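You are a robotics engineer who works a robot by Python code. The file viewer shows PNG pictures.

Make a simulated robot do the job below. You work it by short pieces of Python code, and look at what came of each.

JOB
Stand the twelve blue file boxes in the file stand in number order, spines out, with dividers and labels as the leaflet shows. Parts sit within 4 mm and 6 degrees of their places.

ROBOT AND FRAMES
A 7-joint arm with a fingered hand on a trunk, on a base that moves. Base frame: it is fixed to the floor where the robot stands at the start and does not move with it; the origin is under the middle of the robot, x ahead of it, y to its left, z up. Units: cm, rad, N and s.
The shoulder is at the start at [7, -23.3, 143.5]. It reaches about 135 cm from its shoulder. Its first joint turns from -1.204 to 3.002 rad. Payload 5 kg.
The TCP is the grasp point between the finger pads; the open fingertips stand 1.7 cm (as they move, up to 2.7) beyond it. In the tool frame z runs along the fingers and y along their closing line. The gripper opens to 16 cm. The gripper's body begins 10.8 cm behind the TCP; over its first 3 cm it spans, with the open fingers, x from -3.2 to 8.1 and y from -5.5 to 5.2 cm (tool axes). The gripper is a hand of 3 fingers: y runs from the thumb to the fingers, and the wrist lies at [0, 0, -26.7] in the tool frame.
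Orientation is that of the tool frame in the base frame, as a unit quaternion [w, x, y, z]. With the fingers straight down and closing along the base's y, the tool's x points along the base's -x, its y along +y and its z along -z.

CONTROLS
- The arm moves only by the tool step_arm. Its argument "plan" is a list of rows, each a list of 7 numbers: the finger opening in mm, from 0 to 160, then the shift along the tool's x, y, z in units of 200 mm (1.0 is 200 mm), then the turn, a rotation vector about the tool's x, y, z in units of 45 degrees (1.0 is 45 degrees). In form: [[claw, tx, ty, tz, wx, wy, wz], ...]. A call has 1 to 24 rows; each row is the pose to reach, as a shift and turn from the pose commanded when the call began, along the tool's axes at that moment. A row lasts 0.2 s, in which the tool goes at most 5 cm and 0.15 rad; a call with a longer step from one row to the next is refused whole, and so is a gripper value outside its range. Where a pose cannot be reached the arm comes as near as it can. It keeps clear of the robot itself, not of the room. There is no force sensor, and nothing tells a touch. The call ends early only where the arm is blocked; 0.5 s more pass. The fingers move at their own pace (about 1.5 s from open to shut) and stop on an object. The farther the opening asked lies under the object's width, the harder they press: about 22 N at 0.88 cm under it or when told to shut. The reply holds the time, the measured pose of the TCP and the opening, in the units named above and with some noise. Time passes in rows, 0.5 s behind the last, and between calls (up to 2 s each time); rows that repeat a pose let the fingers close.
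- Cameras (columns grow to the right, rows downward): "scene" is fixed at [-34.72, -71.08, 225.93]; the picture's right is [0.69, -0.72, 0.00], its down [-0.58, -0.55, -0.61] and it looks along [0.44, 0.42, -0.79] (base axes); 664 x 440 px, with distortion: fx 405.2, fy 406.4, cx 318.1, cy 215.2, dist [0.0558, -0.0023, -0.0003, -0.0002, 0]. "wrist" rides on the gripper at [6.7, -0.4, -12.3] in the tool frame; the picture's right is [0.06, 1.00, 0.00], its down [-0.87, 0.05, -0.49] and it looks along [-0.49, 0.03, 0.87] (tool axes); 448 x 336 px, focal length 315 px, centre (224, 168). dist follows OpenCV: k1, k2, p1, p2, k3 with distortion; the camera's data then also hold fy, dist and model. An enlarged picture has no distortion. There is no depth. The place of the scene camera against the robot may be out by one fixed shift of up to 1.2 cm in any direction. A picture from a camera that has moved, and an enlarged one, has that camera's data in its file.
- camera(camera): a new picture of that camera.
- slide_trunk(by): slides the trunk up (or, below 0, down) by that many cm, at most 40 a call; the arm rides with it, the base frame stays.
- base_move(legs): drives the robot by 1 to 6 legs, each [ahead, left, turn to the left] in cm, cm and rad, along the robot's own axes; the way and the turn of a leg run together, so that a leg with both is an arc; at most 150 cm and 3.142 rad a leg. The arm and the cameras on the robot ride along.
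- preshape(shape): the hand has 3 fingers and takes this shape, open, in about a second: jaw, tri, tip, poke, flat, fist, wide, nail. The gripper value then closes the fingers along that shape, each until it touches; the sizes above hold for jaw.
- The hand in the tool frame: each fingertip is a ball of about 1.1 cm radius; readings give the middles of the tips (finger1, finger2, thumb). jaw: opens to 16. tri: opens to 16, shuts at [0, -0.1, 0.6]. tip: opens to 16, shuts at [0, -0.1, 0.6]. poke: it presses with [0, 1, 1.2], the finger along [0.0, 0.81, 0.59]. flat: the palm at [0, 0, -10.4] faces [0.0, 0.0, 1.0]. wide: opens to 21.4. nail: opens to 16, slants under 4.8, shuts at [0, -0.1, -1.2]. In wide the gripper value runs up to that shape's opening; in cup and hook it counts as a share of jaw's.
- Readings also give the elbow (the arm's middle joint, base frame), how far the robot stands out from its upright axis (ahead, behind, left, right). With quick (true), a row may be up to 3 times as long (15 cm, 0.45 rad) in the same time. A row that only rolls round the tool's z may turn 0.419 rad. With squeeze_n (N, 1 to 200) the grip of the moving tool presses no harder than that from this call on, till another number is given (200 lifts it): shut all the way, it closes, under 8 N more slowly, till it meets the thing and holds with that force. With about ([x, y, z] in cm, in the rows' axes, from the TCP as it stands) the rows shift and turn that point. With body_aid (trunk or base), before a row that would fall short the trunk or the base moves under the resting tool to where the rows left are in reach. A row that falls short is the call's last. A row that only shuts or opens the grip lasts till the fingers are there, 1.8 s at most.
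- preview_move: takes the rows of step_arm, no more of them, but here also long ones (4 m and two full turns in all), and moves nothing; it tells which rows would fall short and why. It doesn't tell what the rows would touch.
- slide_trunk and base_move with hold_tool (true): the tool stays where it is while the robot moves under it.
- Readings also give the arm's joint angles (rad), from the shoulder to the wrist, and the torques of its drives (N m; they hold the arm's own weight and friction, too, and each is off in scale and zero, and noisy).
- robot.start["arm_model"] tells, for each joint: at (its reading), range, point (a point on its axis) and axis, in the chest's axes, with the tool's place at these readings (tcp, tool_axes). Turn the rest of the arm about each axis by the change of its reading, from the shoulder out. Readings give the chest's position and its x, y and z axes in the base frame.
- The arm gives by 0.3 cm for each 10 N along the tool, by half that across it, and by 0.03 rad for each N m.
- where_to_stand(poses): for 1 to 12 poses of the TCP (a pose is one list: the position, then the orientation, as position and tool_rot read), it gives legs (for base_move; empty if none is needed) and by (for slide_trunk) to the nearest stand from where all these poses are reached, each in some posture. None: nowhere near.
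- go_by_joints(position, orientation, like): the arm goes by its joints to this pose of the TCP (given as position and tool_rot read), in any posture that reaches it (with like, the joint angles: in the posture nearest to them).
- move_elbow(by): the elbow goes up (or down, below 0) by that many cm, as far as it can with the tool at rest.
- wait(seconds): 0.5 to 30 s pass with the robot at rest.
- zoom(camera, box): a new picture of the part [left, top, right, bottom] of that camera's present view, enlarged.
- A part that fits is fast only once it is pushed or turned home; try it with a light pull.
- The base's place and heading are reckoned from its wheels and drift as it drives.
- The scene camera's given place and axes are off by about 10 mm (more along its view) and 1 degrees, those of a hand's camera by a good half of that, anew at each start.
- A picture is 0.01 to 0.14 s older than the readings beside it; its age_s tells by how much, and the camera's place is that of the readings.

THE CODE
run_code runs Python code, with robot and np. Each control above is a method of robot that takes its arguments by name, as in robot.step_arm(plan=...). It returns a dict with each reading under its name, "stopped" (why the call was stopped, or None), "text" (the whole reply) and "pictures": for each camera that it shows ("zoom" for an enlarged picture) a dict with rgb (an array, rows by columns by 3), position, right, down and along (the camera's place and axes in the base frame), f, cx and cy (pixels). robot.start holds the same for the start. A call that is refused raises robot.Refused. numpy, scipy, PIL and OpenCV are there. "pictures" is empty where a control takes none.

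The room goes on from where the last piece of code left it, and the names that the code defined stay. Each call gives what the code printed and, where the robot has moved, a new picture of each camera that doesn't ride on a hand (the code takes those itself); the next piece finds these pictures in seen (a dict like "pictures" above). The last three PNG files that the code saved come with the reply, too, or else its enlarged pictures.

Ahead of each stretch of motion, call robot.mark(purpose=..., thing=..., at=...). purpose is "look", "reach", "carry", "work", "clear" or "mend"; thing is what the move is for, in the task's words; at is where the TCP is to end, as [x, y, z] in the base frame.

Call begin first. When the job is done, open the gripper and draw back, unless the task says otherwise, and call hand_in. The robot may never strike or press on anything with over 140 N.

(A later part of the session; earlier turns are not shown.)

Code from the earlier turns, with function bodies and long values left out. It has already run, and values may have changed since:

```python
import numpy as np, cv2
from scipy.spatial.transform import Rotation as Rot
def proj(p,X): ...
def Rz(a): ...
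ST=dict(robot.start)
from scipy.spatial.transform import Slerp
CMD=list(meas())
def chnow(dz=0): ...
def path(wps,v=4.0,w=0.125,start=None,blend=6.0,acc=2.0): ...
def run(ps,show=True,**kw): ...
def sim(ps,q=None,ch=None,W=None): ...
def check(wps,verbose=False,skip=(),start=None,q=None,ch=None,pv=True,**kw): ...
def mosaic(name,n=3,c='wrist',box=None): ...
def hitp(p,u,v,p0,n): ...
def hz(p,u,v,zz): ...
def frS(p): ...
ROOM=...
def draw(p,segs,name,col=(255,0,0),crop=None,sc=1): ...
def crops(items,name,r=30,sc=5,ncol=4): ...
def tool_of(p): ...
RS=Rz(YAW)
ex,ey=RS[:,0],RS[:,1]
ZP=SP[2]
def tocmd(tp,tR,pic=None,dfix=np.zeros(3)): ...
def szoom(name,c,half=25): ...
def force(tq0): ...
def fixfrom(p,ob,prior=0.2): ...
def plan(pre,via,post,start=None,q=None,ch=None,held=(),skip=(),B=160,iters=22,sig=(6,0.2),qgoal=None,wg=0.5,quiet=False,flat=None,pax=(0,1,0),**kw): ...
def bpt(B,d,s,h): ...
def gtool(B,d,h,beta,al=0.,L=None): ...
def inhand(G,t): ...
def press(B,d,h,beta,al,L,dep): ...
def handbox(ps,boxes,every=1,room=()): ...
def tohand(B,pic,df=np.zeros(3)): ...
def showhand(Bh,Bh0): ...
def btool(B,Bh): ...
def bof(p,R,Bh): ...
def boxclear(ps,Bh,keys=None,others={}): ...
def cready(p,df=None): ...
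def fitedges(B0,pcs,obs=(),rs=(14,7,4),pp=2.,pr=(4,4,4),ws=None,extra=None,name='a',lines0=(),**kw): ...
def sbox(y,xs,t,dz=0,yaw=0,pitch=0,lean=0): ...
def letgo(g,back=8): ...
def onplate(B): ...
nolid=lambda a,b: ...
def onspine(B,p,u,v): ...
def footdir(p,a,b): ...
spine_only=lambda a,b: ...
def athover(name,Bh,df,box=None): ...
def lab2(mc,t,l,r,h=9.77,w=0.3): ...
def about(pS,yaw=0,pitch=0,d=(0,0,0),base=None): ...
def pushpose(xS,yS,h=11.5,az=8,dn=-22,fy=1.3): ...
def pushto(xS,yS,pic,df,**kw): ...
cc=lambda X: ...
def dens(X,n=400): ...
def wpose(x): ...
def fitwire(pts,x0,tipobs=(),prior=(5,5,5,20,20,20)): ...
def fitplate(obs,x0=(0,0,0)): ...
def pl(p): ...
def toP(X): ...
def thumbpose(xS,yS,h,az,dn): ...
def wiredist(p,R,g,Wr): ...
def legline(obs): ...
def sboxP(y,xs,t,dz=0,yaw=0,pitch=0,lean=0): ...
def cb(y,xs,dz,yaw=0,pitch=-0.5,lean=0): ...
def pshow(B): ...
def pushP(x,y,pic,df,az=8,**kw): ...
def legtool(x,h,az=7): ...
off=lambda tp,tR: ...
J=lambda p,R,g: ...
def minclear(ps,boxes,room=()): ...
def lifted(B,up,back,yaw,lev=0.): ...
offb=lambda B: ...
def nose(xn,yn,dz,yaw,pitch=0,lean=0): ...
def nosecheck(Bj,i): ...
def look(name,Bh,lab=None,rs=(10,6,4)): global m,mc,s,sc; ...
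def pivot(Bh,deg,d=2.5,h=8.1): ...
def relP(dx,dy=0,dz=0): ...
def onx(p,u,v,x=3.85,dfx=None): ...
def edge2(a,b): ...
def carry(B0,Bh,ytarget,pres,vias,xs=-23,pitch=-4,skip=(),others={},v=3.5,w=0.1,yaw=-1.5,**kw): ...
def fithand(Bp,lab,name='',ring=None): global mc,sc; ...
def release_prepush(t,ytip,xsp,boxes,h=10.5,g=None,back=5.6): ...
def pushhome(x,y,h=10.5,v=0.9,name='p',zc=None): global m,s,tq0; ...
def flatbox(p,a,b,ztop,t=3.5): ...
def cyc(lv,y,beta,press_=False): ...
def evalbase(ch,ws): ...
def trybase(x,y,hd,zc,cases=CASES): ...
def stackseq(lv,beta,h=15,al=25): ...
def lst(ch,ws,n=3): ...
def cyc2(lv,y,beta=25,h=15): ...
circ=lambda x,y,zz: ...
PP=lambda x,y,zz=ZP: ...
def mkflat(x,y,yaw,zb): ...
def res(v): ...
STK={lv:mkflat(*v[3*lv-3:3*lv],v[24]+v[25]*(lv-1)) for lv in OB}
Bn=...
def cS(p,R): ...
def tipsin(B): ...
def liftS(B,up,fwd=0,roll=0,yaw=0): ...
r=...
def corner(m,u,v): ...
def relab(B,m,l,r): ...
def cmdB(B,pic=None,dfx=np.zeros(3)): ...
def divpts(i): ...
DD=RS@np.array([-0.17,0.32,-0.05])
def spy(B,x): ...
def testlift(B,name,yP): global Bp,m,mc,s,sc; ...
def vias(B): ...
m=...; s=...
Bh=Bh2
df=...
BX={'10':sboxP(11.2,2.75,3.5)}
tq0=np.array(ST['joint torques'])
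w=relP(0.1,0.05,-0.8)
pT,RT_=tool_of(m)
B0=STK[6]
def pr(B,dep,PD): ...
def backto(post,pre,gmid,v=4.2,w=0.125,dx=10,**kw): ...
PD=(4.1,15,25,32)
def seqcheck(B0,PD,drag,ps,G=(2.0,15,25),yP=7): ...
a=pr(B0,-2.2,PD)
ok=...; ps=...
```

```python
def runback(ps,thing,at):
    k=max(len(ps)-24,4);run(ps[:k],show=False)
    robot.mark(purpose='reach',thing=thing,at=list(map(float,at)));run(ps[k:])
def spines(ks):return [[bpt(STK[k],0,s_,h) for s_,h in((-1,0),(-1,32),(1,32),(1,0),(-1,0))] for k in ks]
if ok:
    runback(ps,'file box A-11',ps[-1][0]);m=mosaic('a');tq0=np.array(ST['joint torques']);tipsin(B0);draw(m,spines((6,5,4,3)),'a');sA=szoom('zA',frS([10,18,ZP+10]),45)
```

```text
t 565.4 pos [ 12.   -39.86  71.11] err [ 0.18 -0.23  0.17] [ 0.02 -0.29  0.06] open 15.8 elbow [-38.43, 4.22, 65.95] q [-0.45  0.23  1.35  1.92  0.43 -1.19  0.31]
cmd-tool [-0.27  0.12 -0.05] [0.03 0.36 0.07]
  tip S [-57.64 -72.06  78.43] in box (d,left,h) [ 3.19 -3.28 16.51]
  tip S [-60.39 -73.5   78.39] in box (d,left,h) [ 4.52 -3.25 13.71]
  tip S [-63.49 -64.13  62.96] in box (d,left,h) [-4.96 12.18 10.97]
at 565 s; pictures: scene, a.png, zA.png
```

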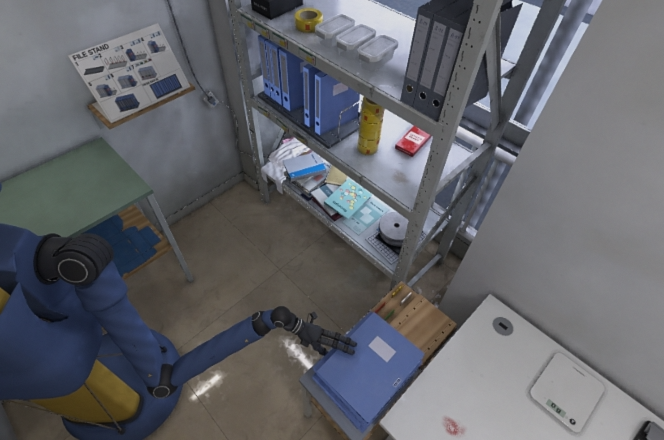

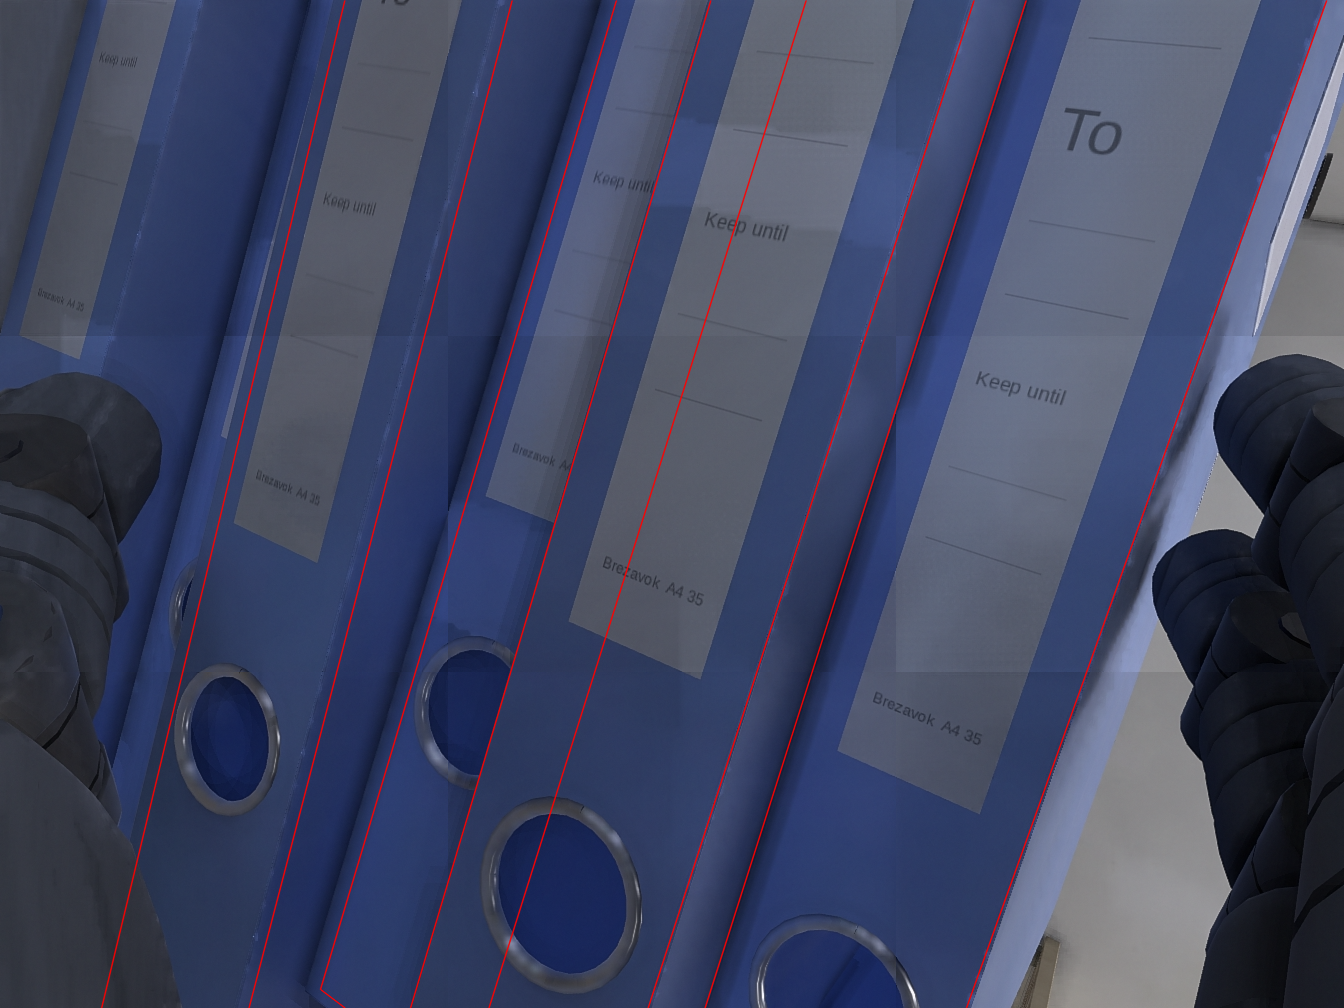

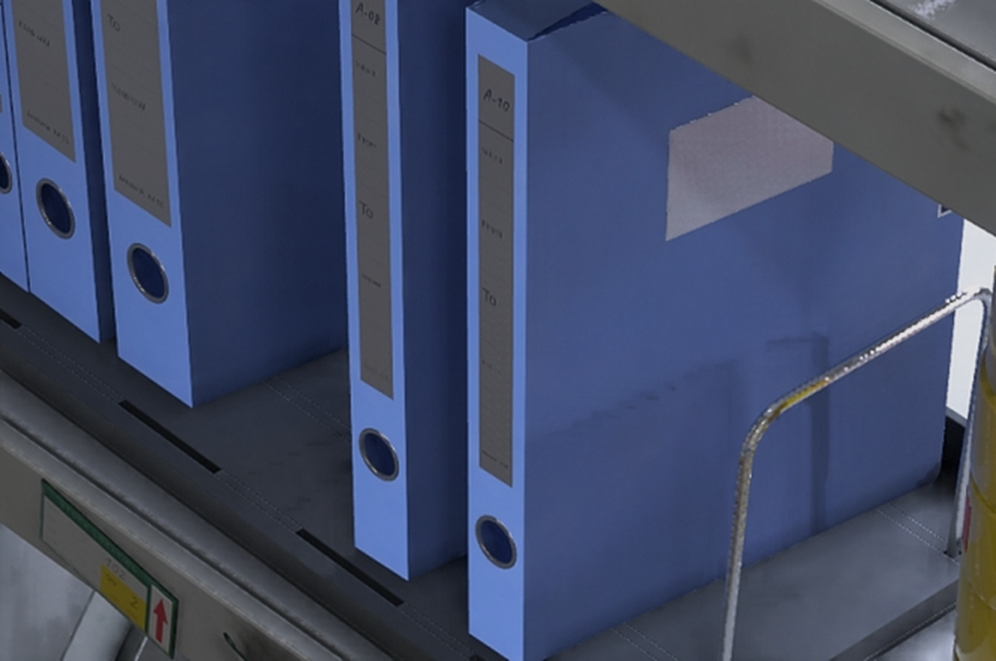

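```python
print('08',toP(hz(sA,408,580,ZP)),toP(hz(sA,355,546,ZP)),'10',toP(hz(sA,470,632,ZP)),'04',toP(hz(sA,192,406,ZP)))
def dodrag(B0,name,down,dist):
    global m,s,Bn
    robot.mark(purpose='work',thing='file box '+name,at=list(map(float,CMD[0]+ey*dist-[0,0,down])))
    p=CMD[0]-[0,0,down]
    run(path([(p,CMD[1])],v=0.9)+path([(p+ey*dist,CMD[1])],v=1.3,start=(p,CMD[1])));print(force(tq0),ST['fingertips'])
    m=mosaic('a');s=szoom('zS',bpt(B0,7,0,16),60);Bn=(B0[0]+ey*(dist-0.35),B0[1],3.5)
    mc=cready(m);sc=cready(s,-RS@np.array([0,-0.15,0]))
    Bn=fitedges(Bn,[mc,sc],rs=(25,10,4),name='ab',pr=(3,1,3));return Bn
B1=dodrag(B0,'A-11',1.3,6.3)
```

```text
08 [ 2.99 17.02 91.97] [ 2.78 20.49 91.97] 10 [ 2.67 12.4  91.97] 04 [ 3.83 33.56 91.97]
t 568.0 pos [ 12.71 -33.64  70.13] err [ 0.35 -0.29  0.49] [-0.78 -1.02 -0.02] open 15.85 elbow [-42.37, -0.21, 69.63] q [-0.58  0.25  1.12  1.99  0.75 -1.23  0.29]
[  1.49  -1.65 -13.81] [[1.46, 9.08, 0.61], [-1.48, 9.09, 0.59], [-0.04, -9.09, 0.43]]
edges 76 within 2px 75 pts [] sd [0.06 0.06 0.08] [0.7  0.34 0.18]
  flat: spine corner (cover) [-74.22 -63.14  77.17] open corner [-73.75 -86.76  78.35] centre [-58.02 -74.73  75.73] yaw 1.1 rise d/h 2.9 -1.0
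at 568 s; pictures: scene, zS.png, a.png, b.png
```

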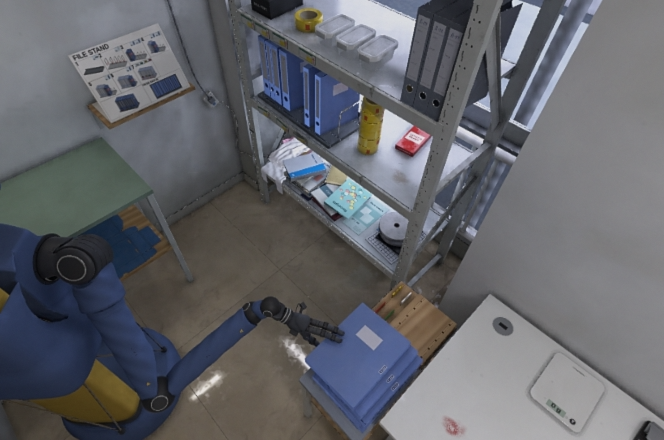

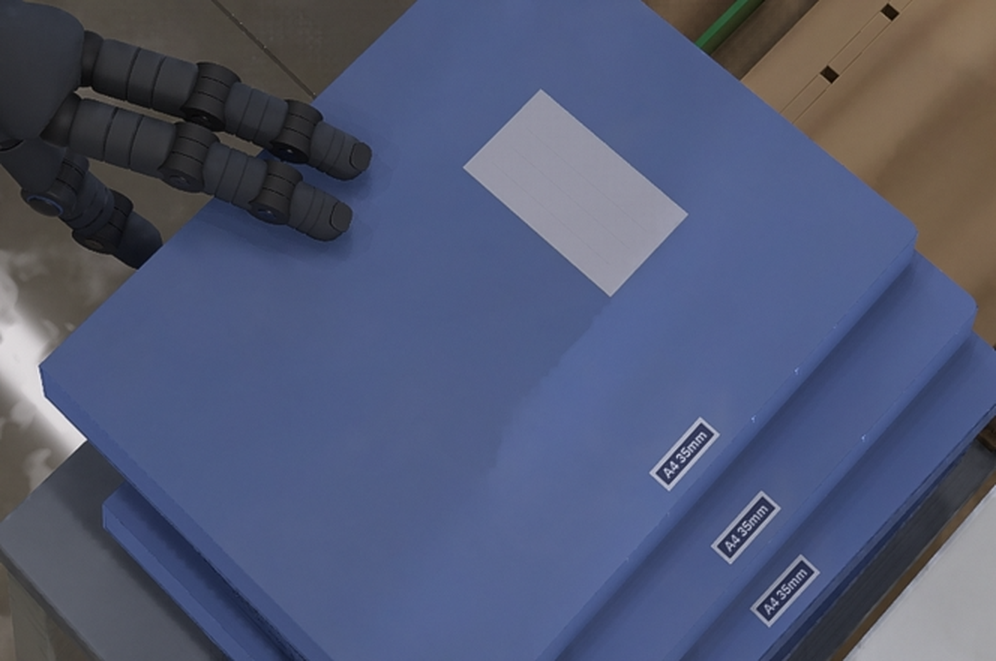

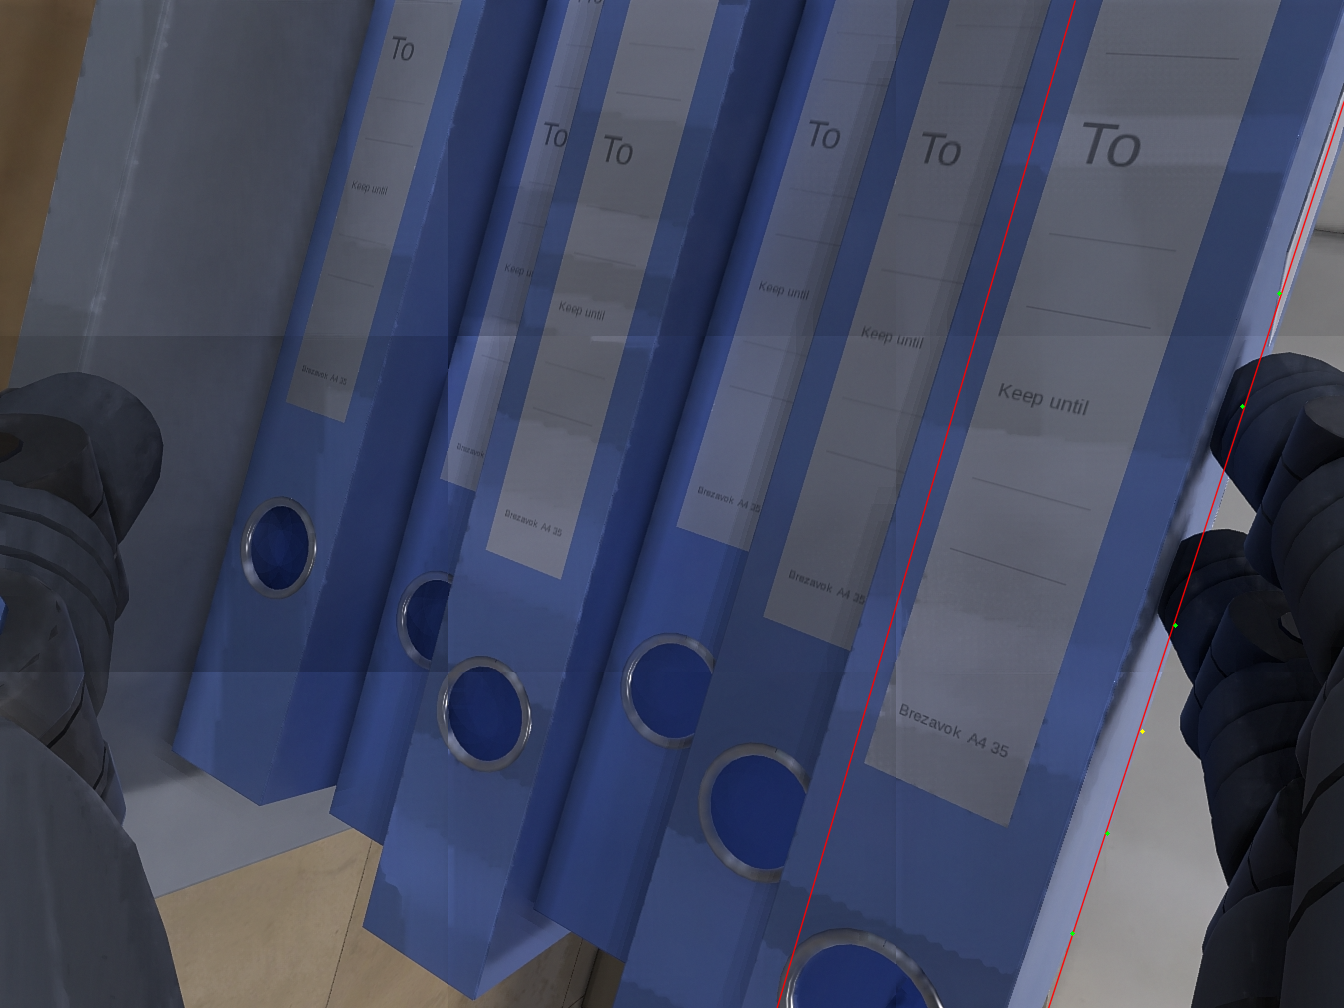

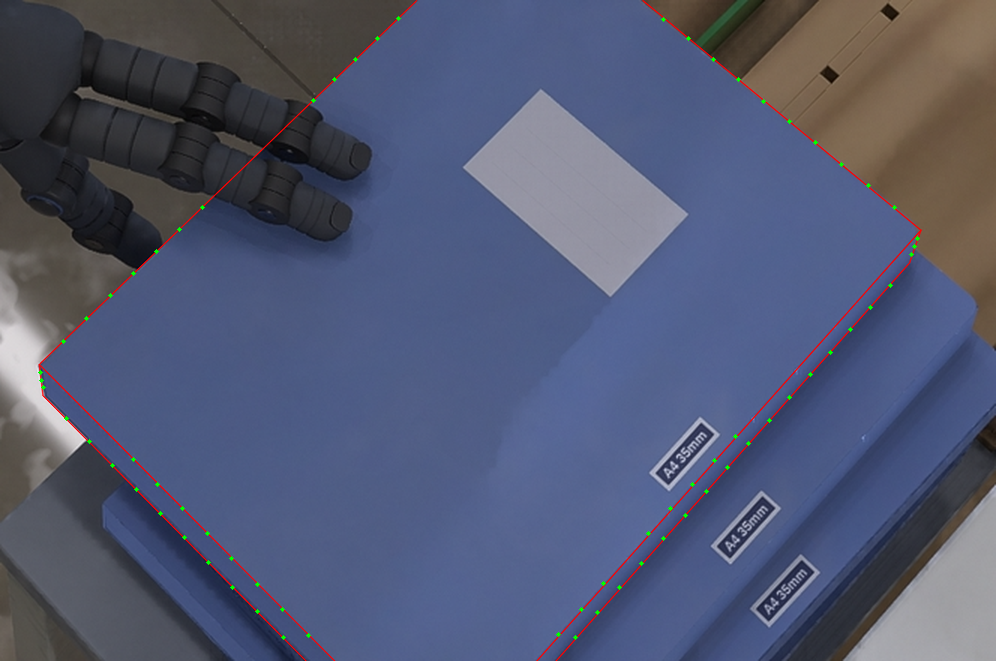

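```python
mc=cready(m);sc=cready(s,-RS@np.array([0,-0.15,0]))
B1=fitedges((B0[0]+ey*6,B0[1],3.5),[sc],lab2(mc,3.5,corner(m,864,763),corner(m,1009,825),w=0.6),rs=(20,8,4),name='',pr=(3,1,3))
def labat(B,u,v,s_=1):
    X=bpt(B,0,s_*(1.75-0.68)/1.75,9.77);Y=hitp(m,u,v,X,[0,0,1]);return (RS.T@(Y-X)).round(2)
print('L5',labat(STK[5],*corner(m,765,616)),'L4',labat(STK[4],*corner(m,677,526)),'L3',labat(STK[3],*corner(m,486,549)),labat(STK[3],*corner(m,561,578),-1))
print(proj(mc,bpt(STK[5],0,0.611,9.77)),proj(mc,bpt(STK[4],0,0.611,9.77)),proj(mc,bpt(STK[3],0,0.611,9.77)))
```

```text
edges 70 within 2px 55 pts [-0.1 -0.3  0.5 -0.3] sd [0.02 0.06 0.09] [0.72 0.52 0.23]
  flat: spine corner (cover) [-74.25 -63.06  76.59] open corner [-73.82 -86.65  78.26] centre [-58.05 -74.69  75.56] yaw 1.0 rise d/h 4.1 -0.4
L5 [0.05 0.33 0.  ] L4 [0.04 0.28 0.  ] L3 [0.03 0.22 0.  ] [0.04 0.27 0.  ]
[[767.59 617.58]] [[680.47 527.65]] [[490.58 550.04]]
at 568 s; pictures: none, as the robot has not moved
```

```python
B1=mkflat(-74.25,-63.35,1.0,73.39);G=(1.9,15,25);gp,gR=gtool(B1,*G)
def togrip(B1,G,lv,name,back=2.4):
    global m
    gp,gR=gtool(B1,*G)
    wps=[(CMD[0]+[0,0,2.0]+ey*0.4,CMD[1],145),(gp+DD+ey*(back+0.6)+[0,0,0.2],gR,50),(gp+DD+ey*back+[0,0,0.15],gR,46)]
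    ps,qe,ok=check(wps,v=1.8,w=0.09,blend=0.8,skip=('stack','stool'))
    c=minclear([(p-DD,R,g) for p,R,g in ps[2:]],{'top':B1,**{k:STK[k] for k in range(1,lv)}})
    robot.mark(purpose='reach',thing='file box '+name,at=list(map(float,gp)))
    if ok and c>0.15:run(ps);m=mosaic('a');tipsin(B1);draw(m,spines(range(max(lv-3,1),lv))+[[bpt(B1,0,s_,h) for s_,h in((-1,0),(-1,32),(1,32),(1,0),(-1,0))]],'a')
togrip(B1,G,6,'A-11')
```

```text
rows 10 min self 10.2 margin 0.16 err 0.000 clr 42 desk 14 qend [-0.7   0.38  0.78  1.85  1.3  -0.69  0.22]
every row is in reach
{'top': (0.5, 7, 16), 1: (8.7, 0, 16), 2: (8.7, 2, 16), 3: (5.2, 3, 16), 4: (5.7, 7, 16), 5: (3.0, 7, 16)}
t 570.5 pos [ 14.57 -33.97  75.48] err [ 0.13 -0.33  0.24] [-0.16 -0.03  0.12] open 6.5 elbow [-41.49, -3.5, 71.77] q [-0.65  0.32  0.84  1.89  1.22 -0.64  0.18]
cmd-tool [-0.16  0.13 -0.14] [ 0.1   0.02 -0.29]
  tip S [-57.85 -61.88  79.18] in box (d,left,h) [-1.18 -4.04 16.42]
  tip S [-60.52 -63.09  78.95] in box (d,left,h) [-0.02 -3.81 13.73]
  tip S [-59.25 -62.35  70.23] in box (d,left,h) [-0.73  4.91 15.02]
at 571 s; pictures: scene, a.png
```

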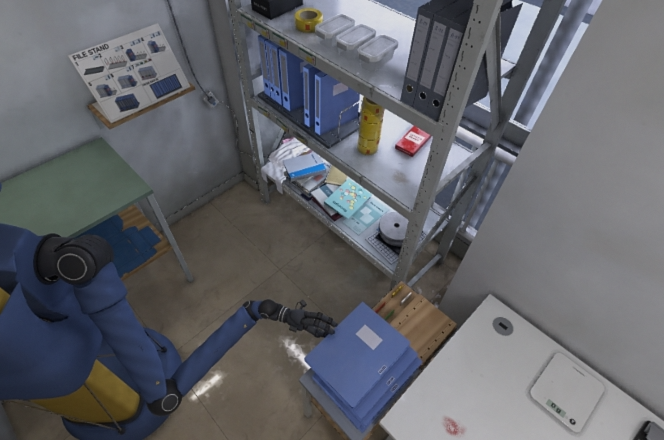

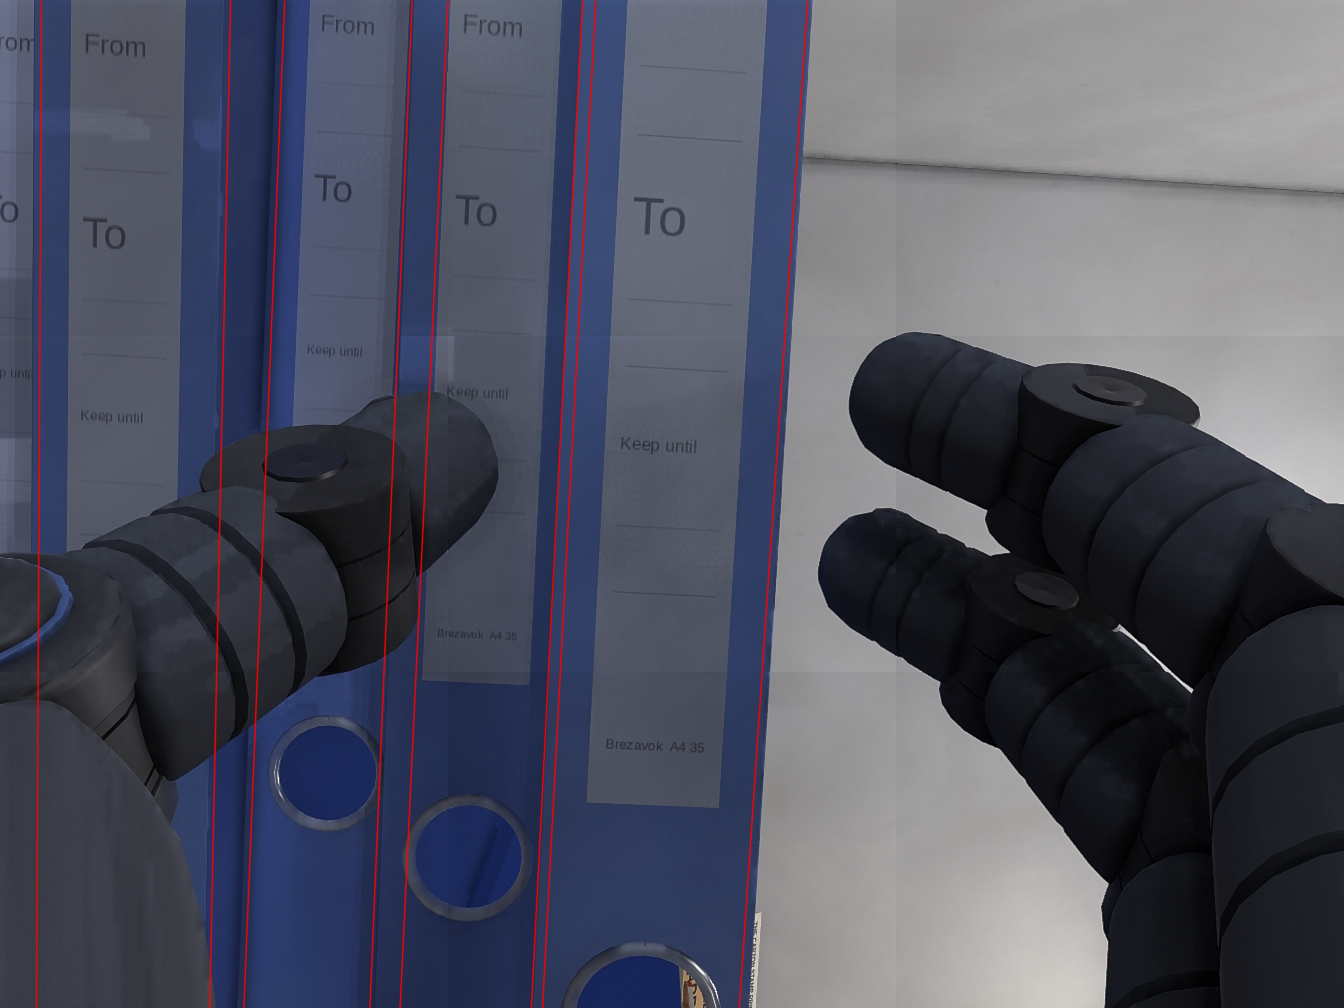

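```python
B1=relab(B1,m,(587,802),(719,807));STK[5]=relab(STK[5],m,(422,680),(529,684))
ov=spy(B1,-59)-spy(STK[5],-59);print('overhang',ov)
def gripin(B1,d,beta=25,h=15):
    global m,Bh,G
    G=(d,h,beta);gp,gR=gtool(B1,*G);gp=gp+[0,0,0.2];w=tocmd(gp,gR,m)
    run(path([(CMD[0]*0.6+w[0]*0.4+[0,0,0.6*(w[0][2]-CMD[0][2])],w[1],44),w+(44,)],v=1.3,blend=0.4)+[w+(0.,)]);m=mosaic('a');tipsin(B1);print(ST['opening'],ST['fingertips'])
    Bh=tohand(B1,m);showhand(Bh,inhand(G,3.5))
gripin(B1,min(ov-1.6,2.0))
```

```text
res [ 0.  -0.2 -0.   0.2] sd [0.03 0.08 0.01] [0.05 0.05 0.05]
  flat: spine corner (cover) [-74.31 -62.98  76.96] open corner [-73.89 -86.63  76.96] centre [-58.1  -74.52  75.21] yaw 1.0 rise d/h -0.0 -0.0
res [ 0.  -0.2 -0.   0.2] sd [0.03 0.12 0.02] [0.05 0.05 0.05]
  flat: spine corner (cover) [-73.46 -66.75  73.4 ] open corner [-73.42 -90.4   73.4 ] centre [-57.44 -78.55  71.65] yaw 0.1 rise d/h -0.0 -0.0
overhang 4.020209033103285
t 573.0 pos [ 14.26 -36.23  75.54] err [ 0.07 -0.29  0.27] [-0.   -0.08 -0.  ] open 3.39 elbow [-41.7, -4.16, 72.52] q [-0.66  0.33  0.88  1.85  1.18 -0.65  0.23]
cmd-tool [-0.26  0.23 -0.18] [ 0.16  0.13 -0.03]
  tip S [-57.79 -64.19  78.01] in box (d,left,h) [ 1.5  -2.8  16.49]
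  tip S [-60.47 -65.47  78.07] in box (d,left,h) [ 2.74 -2.86 13.79]
  tip S [-59.16 -64.79  72.36] in box (d,left,h) [ 2.07  2.85 15.11]
3.39 [[1.52, 2.56, 0.59], [-1.45, 2.62, 0.58], [0.02, -3.09, 0.52]]
  in hand: turn about box axes (d,left,up) [-0.12 -0.26  0.05] TCP in box [ 1.61 -0.24 14.87]
at 573 s; pictures: scene, a.png
```

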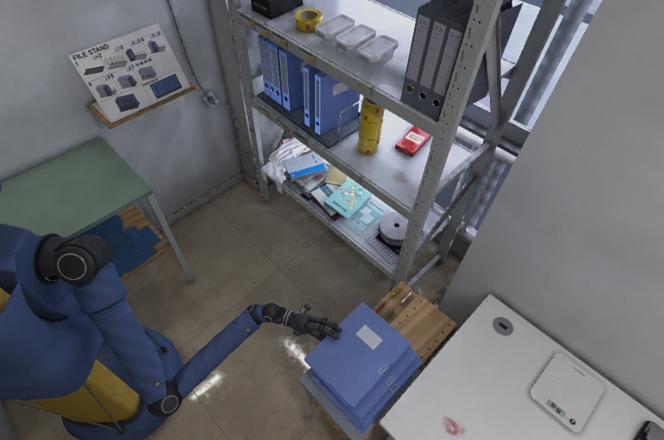

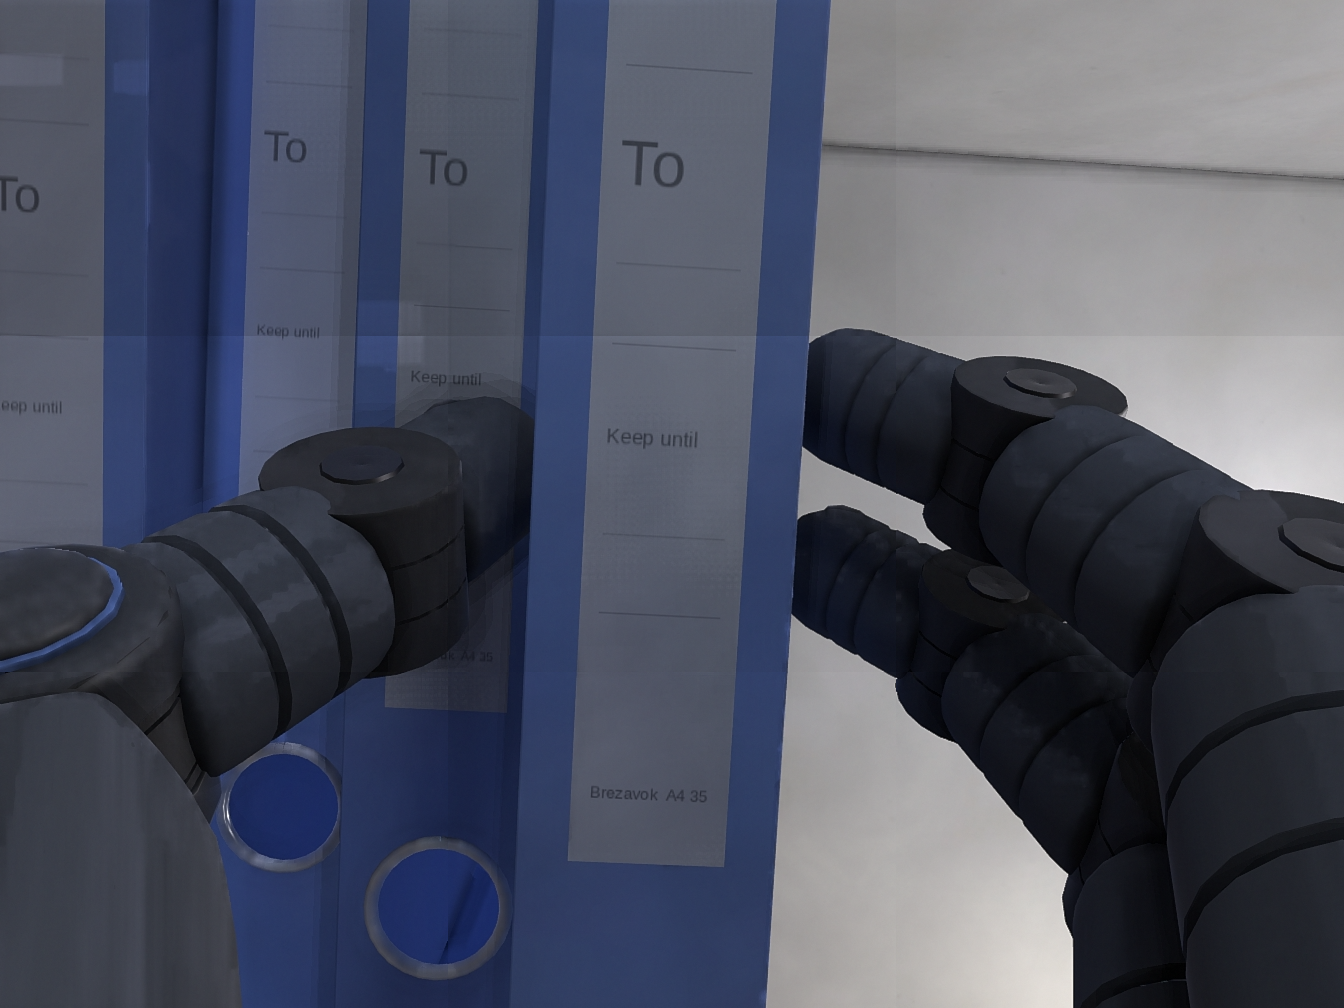

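```python
ROOM['stack']=([-74.5,-94,0],[-40.4,-66.5,73.6])
ps,ok=carry(B1,Bh,6.0,[liftS(B1,3.2,1,-4),liftS(B1,6.5,6,-4)],vias(B1),xs=-23.5,pitch=-6,yaw=-1.5,v=3.4,w=0.095,qgoal=np.array([0.2,0.5,0.25,1.85,0.55,-0.25,1.6]),wg=0.3)
robot.mark(purpose='carry',thing='file box A-11',at=list(map(float,btool(sboxP(7.5,0,3.5),Bh)[0])))
r=robot.camera(camera='wrist');print(r['opening'],r['fingertips'])
```

```text
cost 2.2 margin 0.14 self 11.7 clr 2.2 err 0.0 qend [ 0.13  0.65  0.2   1.87  0.72 -0.28  1.71]
  via [-39. -21. 101.] az -24 dn -23 y_z 0.56
rows 29 min self 11.5 margin 0.17 err 0.000 clr 14 stack 14 qend [ 0.13  0.65  0.2   1.87  0.71 -0.27  1.7 ]
every row is in reach
[(2.7, 'b10', 26), (3.3, 'upper', 26), (4.1, 'mid', 23), (4.1, 'plate', 24), (5.0, 'stack', 0)]
Traceback (most recent call last):
  File "code335", line 4, in <module>
    r=robot.camera(camera='wrist');print(r['opening'],r['fingertips'])
                                         ~^^^^^^^^^^^
KeyError: 'opening'
at 573 s; pictures: scene
```

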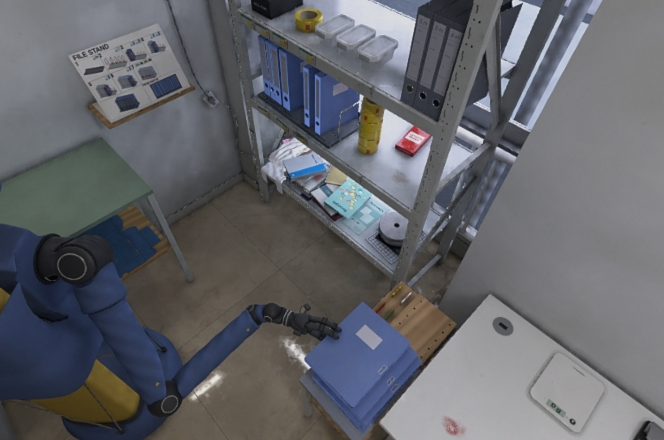

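```python
if ok:
    run(ps[:5]);print(ST['fingertips'])
    if ST['opening']<3.5:
        run(ps[5:]);print(ST['fingertips']);Bh=pivot(Bh,6,2,15);m,s,Bp=athover('h11',Bh,df)
```

```text
t 574.5 pos [ 16.97 -27.28  83.6 ] err [ 0.32 -0.22  0.28] [ 0.36  0.28 -0.06] open 3.09 elbow [-38.69, 2.01, 67.41] q [-0.5   0.27  0.9   2.06  1.18 -0.58 -0.02]
[[1.55, 2.42, 0.59], [-1.44, 2.4, 0.59], [-0.05, -2.76, 0.41]]
t 580.0 pos [ 56.78  31.31 109.61] err [ 0.33 -0.02  0.08] [-0.41  0.03 -0.11] open 3.09 elbow [-3.93, 16.43, 68.61] q [ 0.17  0.53  0.31  1.9   0.57 -0.25  1.62]
[[1.44, 2.37, 0.62], [-1.55, 2.23, 0.56], [-0.05, -2.76, 0.41]]
  upright: spine foot [-24.99   6.53  95.16] back foot [-1.38  5.27 95.12] yaw -3.05 nose-down 0.09 lean-left 0.33
at 580 s; pictures: scene, h11.png, zA.png
```

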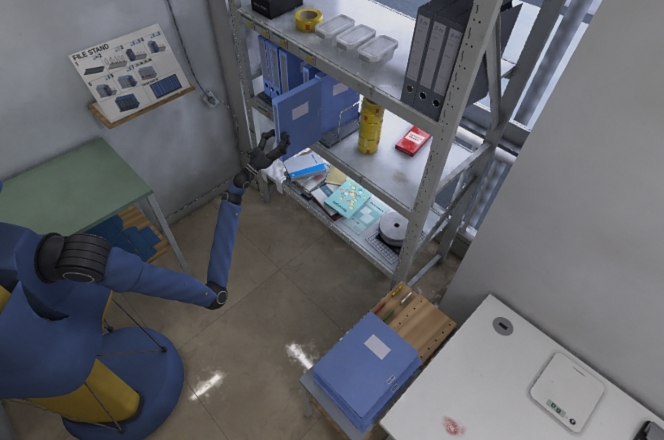

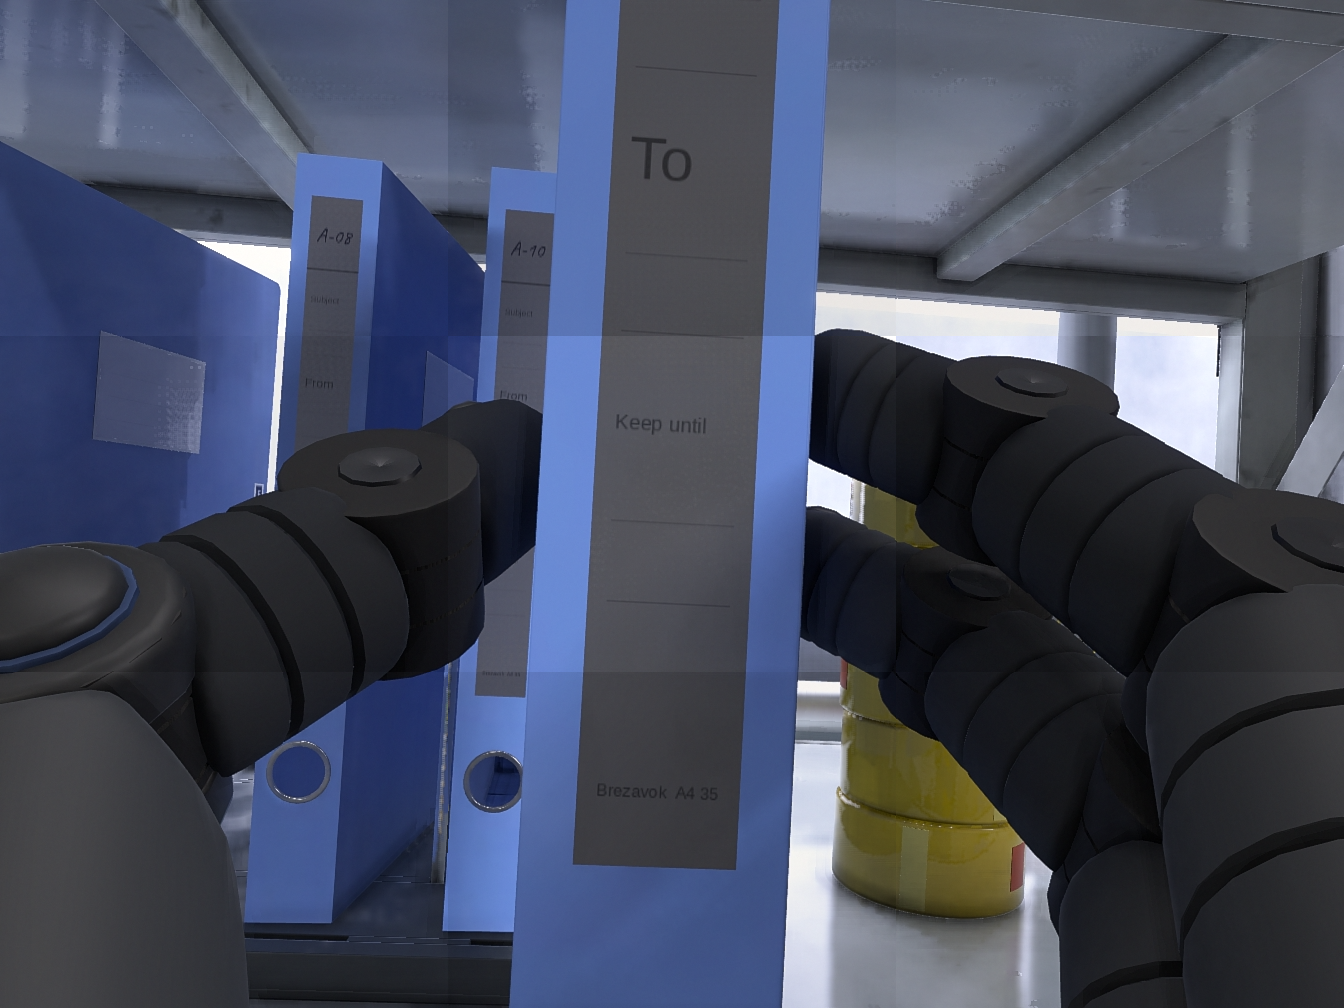

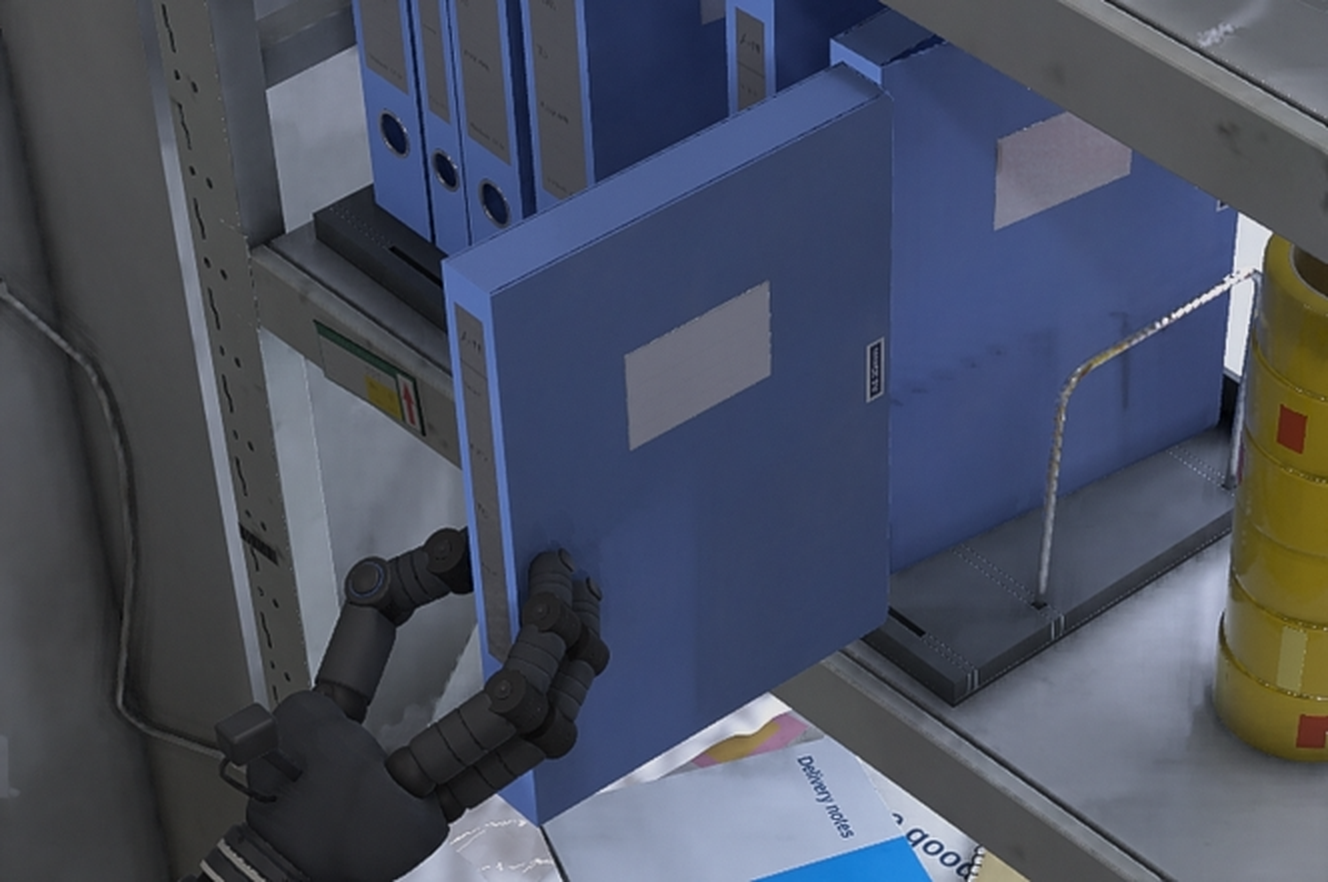

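```python
ob=[(PP(7.9,13.5),438,882),(PP(1.5,19.5-3.57),347,938),(PP(1.5,7.5+3.57),471,942)]
df3=fixfrom(m,ob,prior=0.5)
crops([(m,u,v) for X,u,v in ob]+[(m,443,930),(m,333,923),(m,491,167)],'c',ncol=3)
df=df3;Bp=bof(tool_of(m)[0]+df,tool_of(m)[1],Bh)
Bj=fithand(Bp,(corner(m,573,863),corner(m,736,869)),'');Bh2=tohand(Bj,m,df);showhand(Bh2,Bh)
for f in ST['fingertips']:print(Bh2[1].T@(f-Bh2[0]))
print('A-10 left',onx(m,443,930,2.7),onx(m,491,167,2.7),'A-08 right',onx(m,333,923,2.9),onx(m,382,162,2.9),'left',onx(m,298,153,2.9))
print('A-10 cover edge',toP(hz(s,1218,424,ZP+0.3)),toP(hz(s,892,573,ZP)))
```

```text
fix [-0.06 -0.41  0.08] [ 0.1 -1.9  0.6  0.9 -0.6  0.7]
edges 18 within 2px 18 pts [-0.7 -0.1  0.3  0.1] sd [0.27 0.05 0.04] [0.18 1.04 1.61]
  upright: spine foot [-24.95   6.46  95.13] back foot [-1.33  5.35 95.09] yaw -2.67 nose-down 0.10 lean-left 0.48
edges 94 within 2px 93 pts [] sd [0.13 0.16 0.16] [0.17 0.22 0.22]
  upright: spine foot [-25.03   6.45  95.05] back foot [-1.4   5.48 95.05] yaw -2.34 nose-down 0.00 lean-left -0.20
edges 100 within 2px 88 pts [-0.7  0.   0.2  0.4] sd [0.07 0.04 0.03] [0.18 0.23 0.2 ]
  upright: spine foot [-25.04   6.5   95.13] back foot [-1.41  5.45 94.95] yaw -2.53 nose-down 0.44 lean-left 0.26
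  plate frame: spine foot [-25.14   5.64  95.13] back foot [-1.49  5.25 94.95] yaw -0.96 nose-down 0.44 lean-left 0.26
  in hand: turn about box axes (d,left,up) [0.07 0.35 0.52] TCP in box [ 1.76 -0.24 14.66]
[ 1.52 -2.61 16.21]
[ 3.02 -2.48 13.62]
[ 2.16  2.51 14.83]
A-10 left [12.37 91.93] [ 12.42 123.88] A-08 right [16.91 91.99] [ 16.99 123.78] left [ 20.45 123.87]
A-10 cover edge [26.08  5.63 92.27] [ 3.77  8.85 91.97]
at 580 s; pictures: c.png
```

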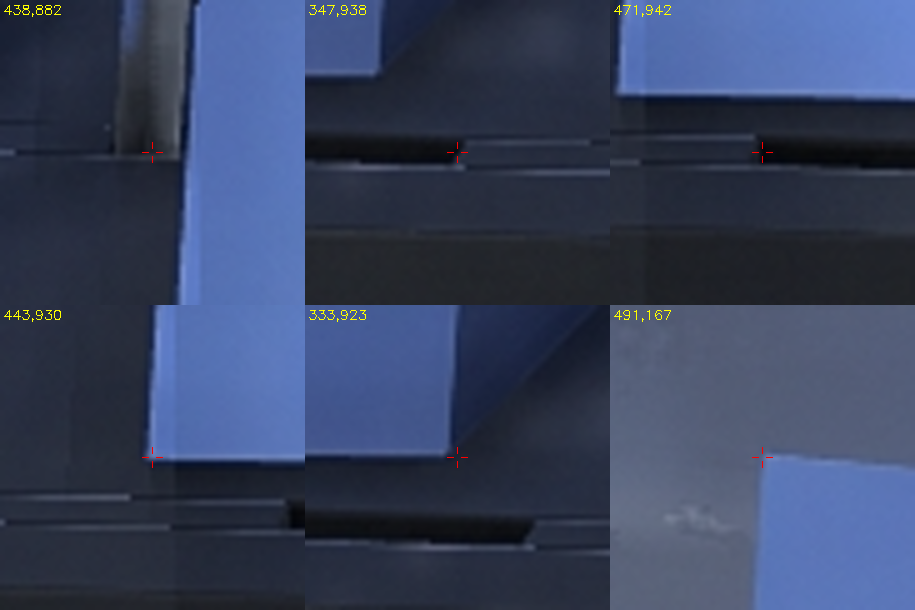

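```python
Bh=Bh2;SK=('b1','plate','d2','d1','d3','d4','d5','b10','b08')
wps=[nose(2,5.2,2.0,-1.5,-0.3)+(0,),nose(14,5.2,1.0,-2.5,-0.3)+(0,),nose(22.3,5.2,0.45,-4,-0.3)+(0,)]
ps,qe,ok=check(wps,v=2.2,w=0.06,blend=2,skip=SK)
off=df+tool_of(m)[0]-CMD[0]
print(boxclear([(p+off,R,g) for p,R,g in ps],Bh));BX={'10':sboxP(10.65,2.7,3.5,yaw=1)};minclear([(p+off,R,31.) for p,R,g in ps],BX,('mid','plate'))
if ok:
    tq0=np.array(ST['joint torques']);run(ps);Bj=look('a',Bh)
```

```text
rows 13 min self 14.8 margin 0.64 err 0.000 clr 10 mid 14 qend [0.57 0.6  0.21 1.19 0.5  0.08 1.76]
every row is in reach
[(-2.0, 'b10', 3), (0.4, 'plate', 12), (1.1, 'd5', 10), (1.9, 'mid', 11), (4.5, 'b08', 12)]
{'10': (0.6, 12, 16), 'mid': (7.0, 12, 32), 'plate': (8.0, 12, 32)}
t 583.7 pos [ 80.06  29.64 106.87] err [ 0.01 -0.06  0.03] [-0.12  0.22  0.02] open 3.09 elbow [9.67, 24.56, 77.67] q [0.56 0.59 0.22 1.23 0.49 0.07 1.75]
  upright: spine foot [-1.57  7.13 92.27] back foot [21.97  4.89 92.4 ] yaw -5.43 nose-down -0.32 lean-left -0.24
edges 92 within 2px 72 pts [] sd [0.09 0.04 0.09] [0.15 0.24 0.25]
  upright: spine foot [-1.44  7.31 92.02] back foot [22.02  4.27 92.21] yaw -7.38 nose-down -0.45 lean-left -0.48
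  plate frame: spine foot [-1.57  7.1  92.02] back foot [21.96  4.71 92.21] yaw -5.81 nose-down -0.45 lean-left -0.48
  right nose corner [array([21.78,  2.97, 92.19]), array([ 21.65,   2.85, 107.19])] left [array([22.14,  6.45, 92.22]), array([ 21.86,   6.21, 124.22])]
  in hand: turn about box axes (d,left,up) [ 0.23 -0.14 -1.95] TCP in box [ 1.69 -0.32 14.91]
at 584 s; pictures: scene, a.png, zA.png
```

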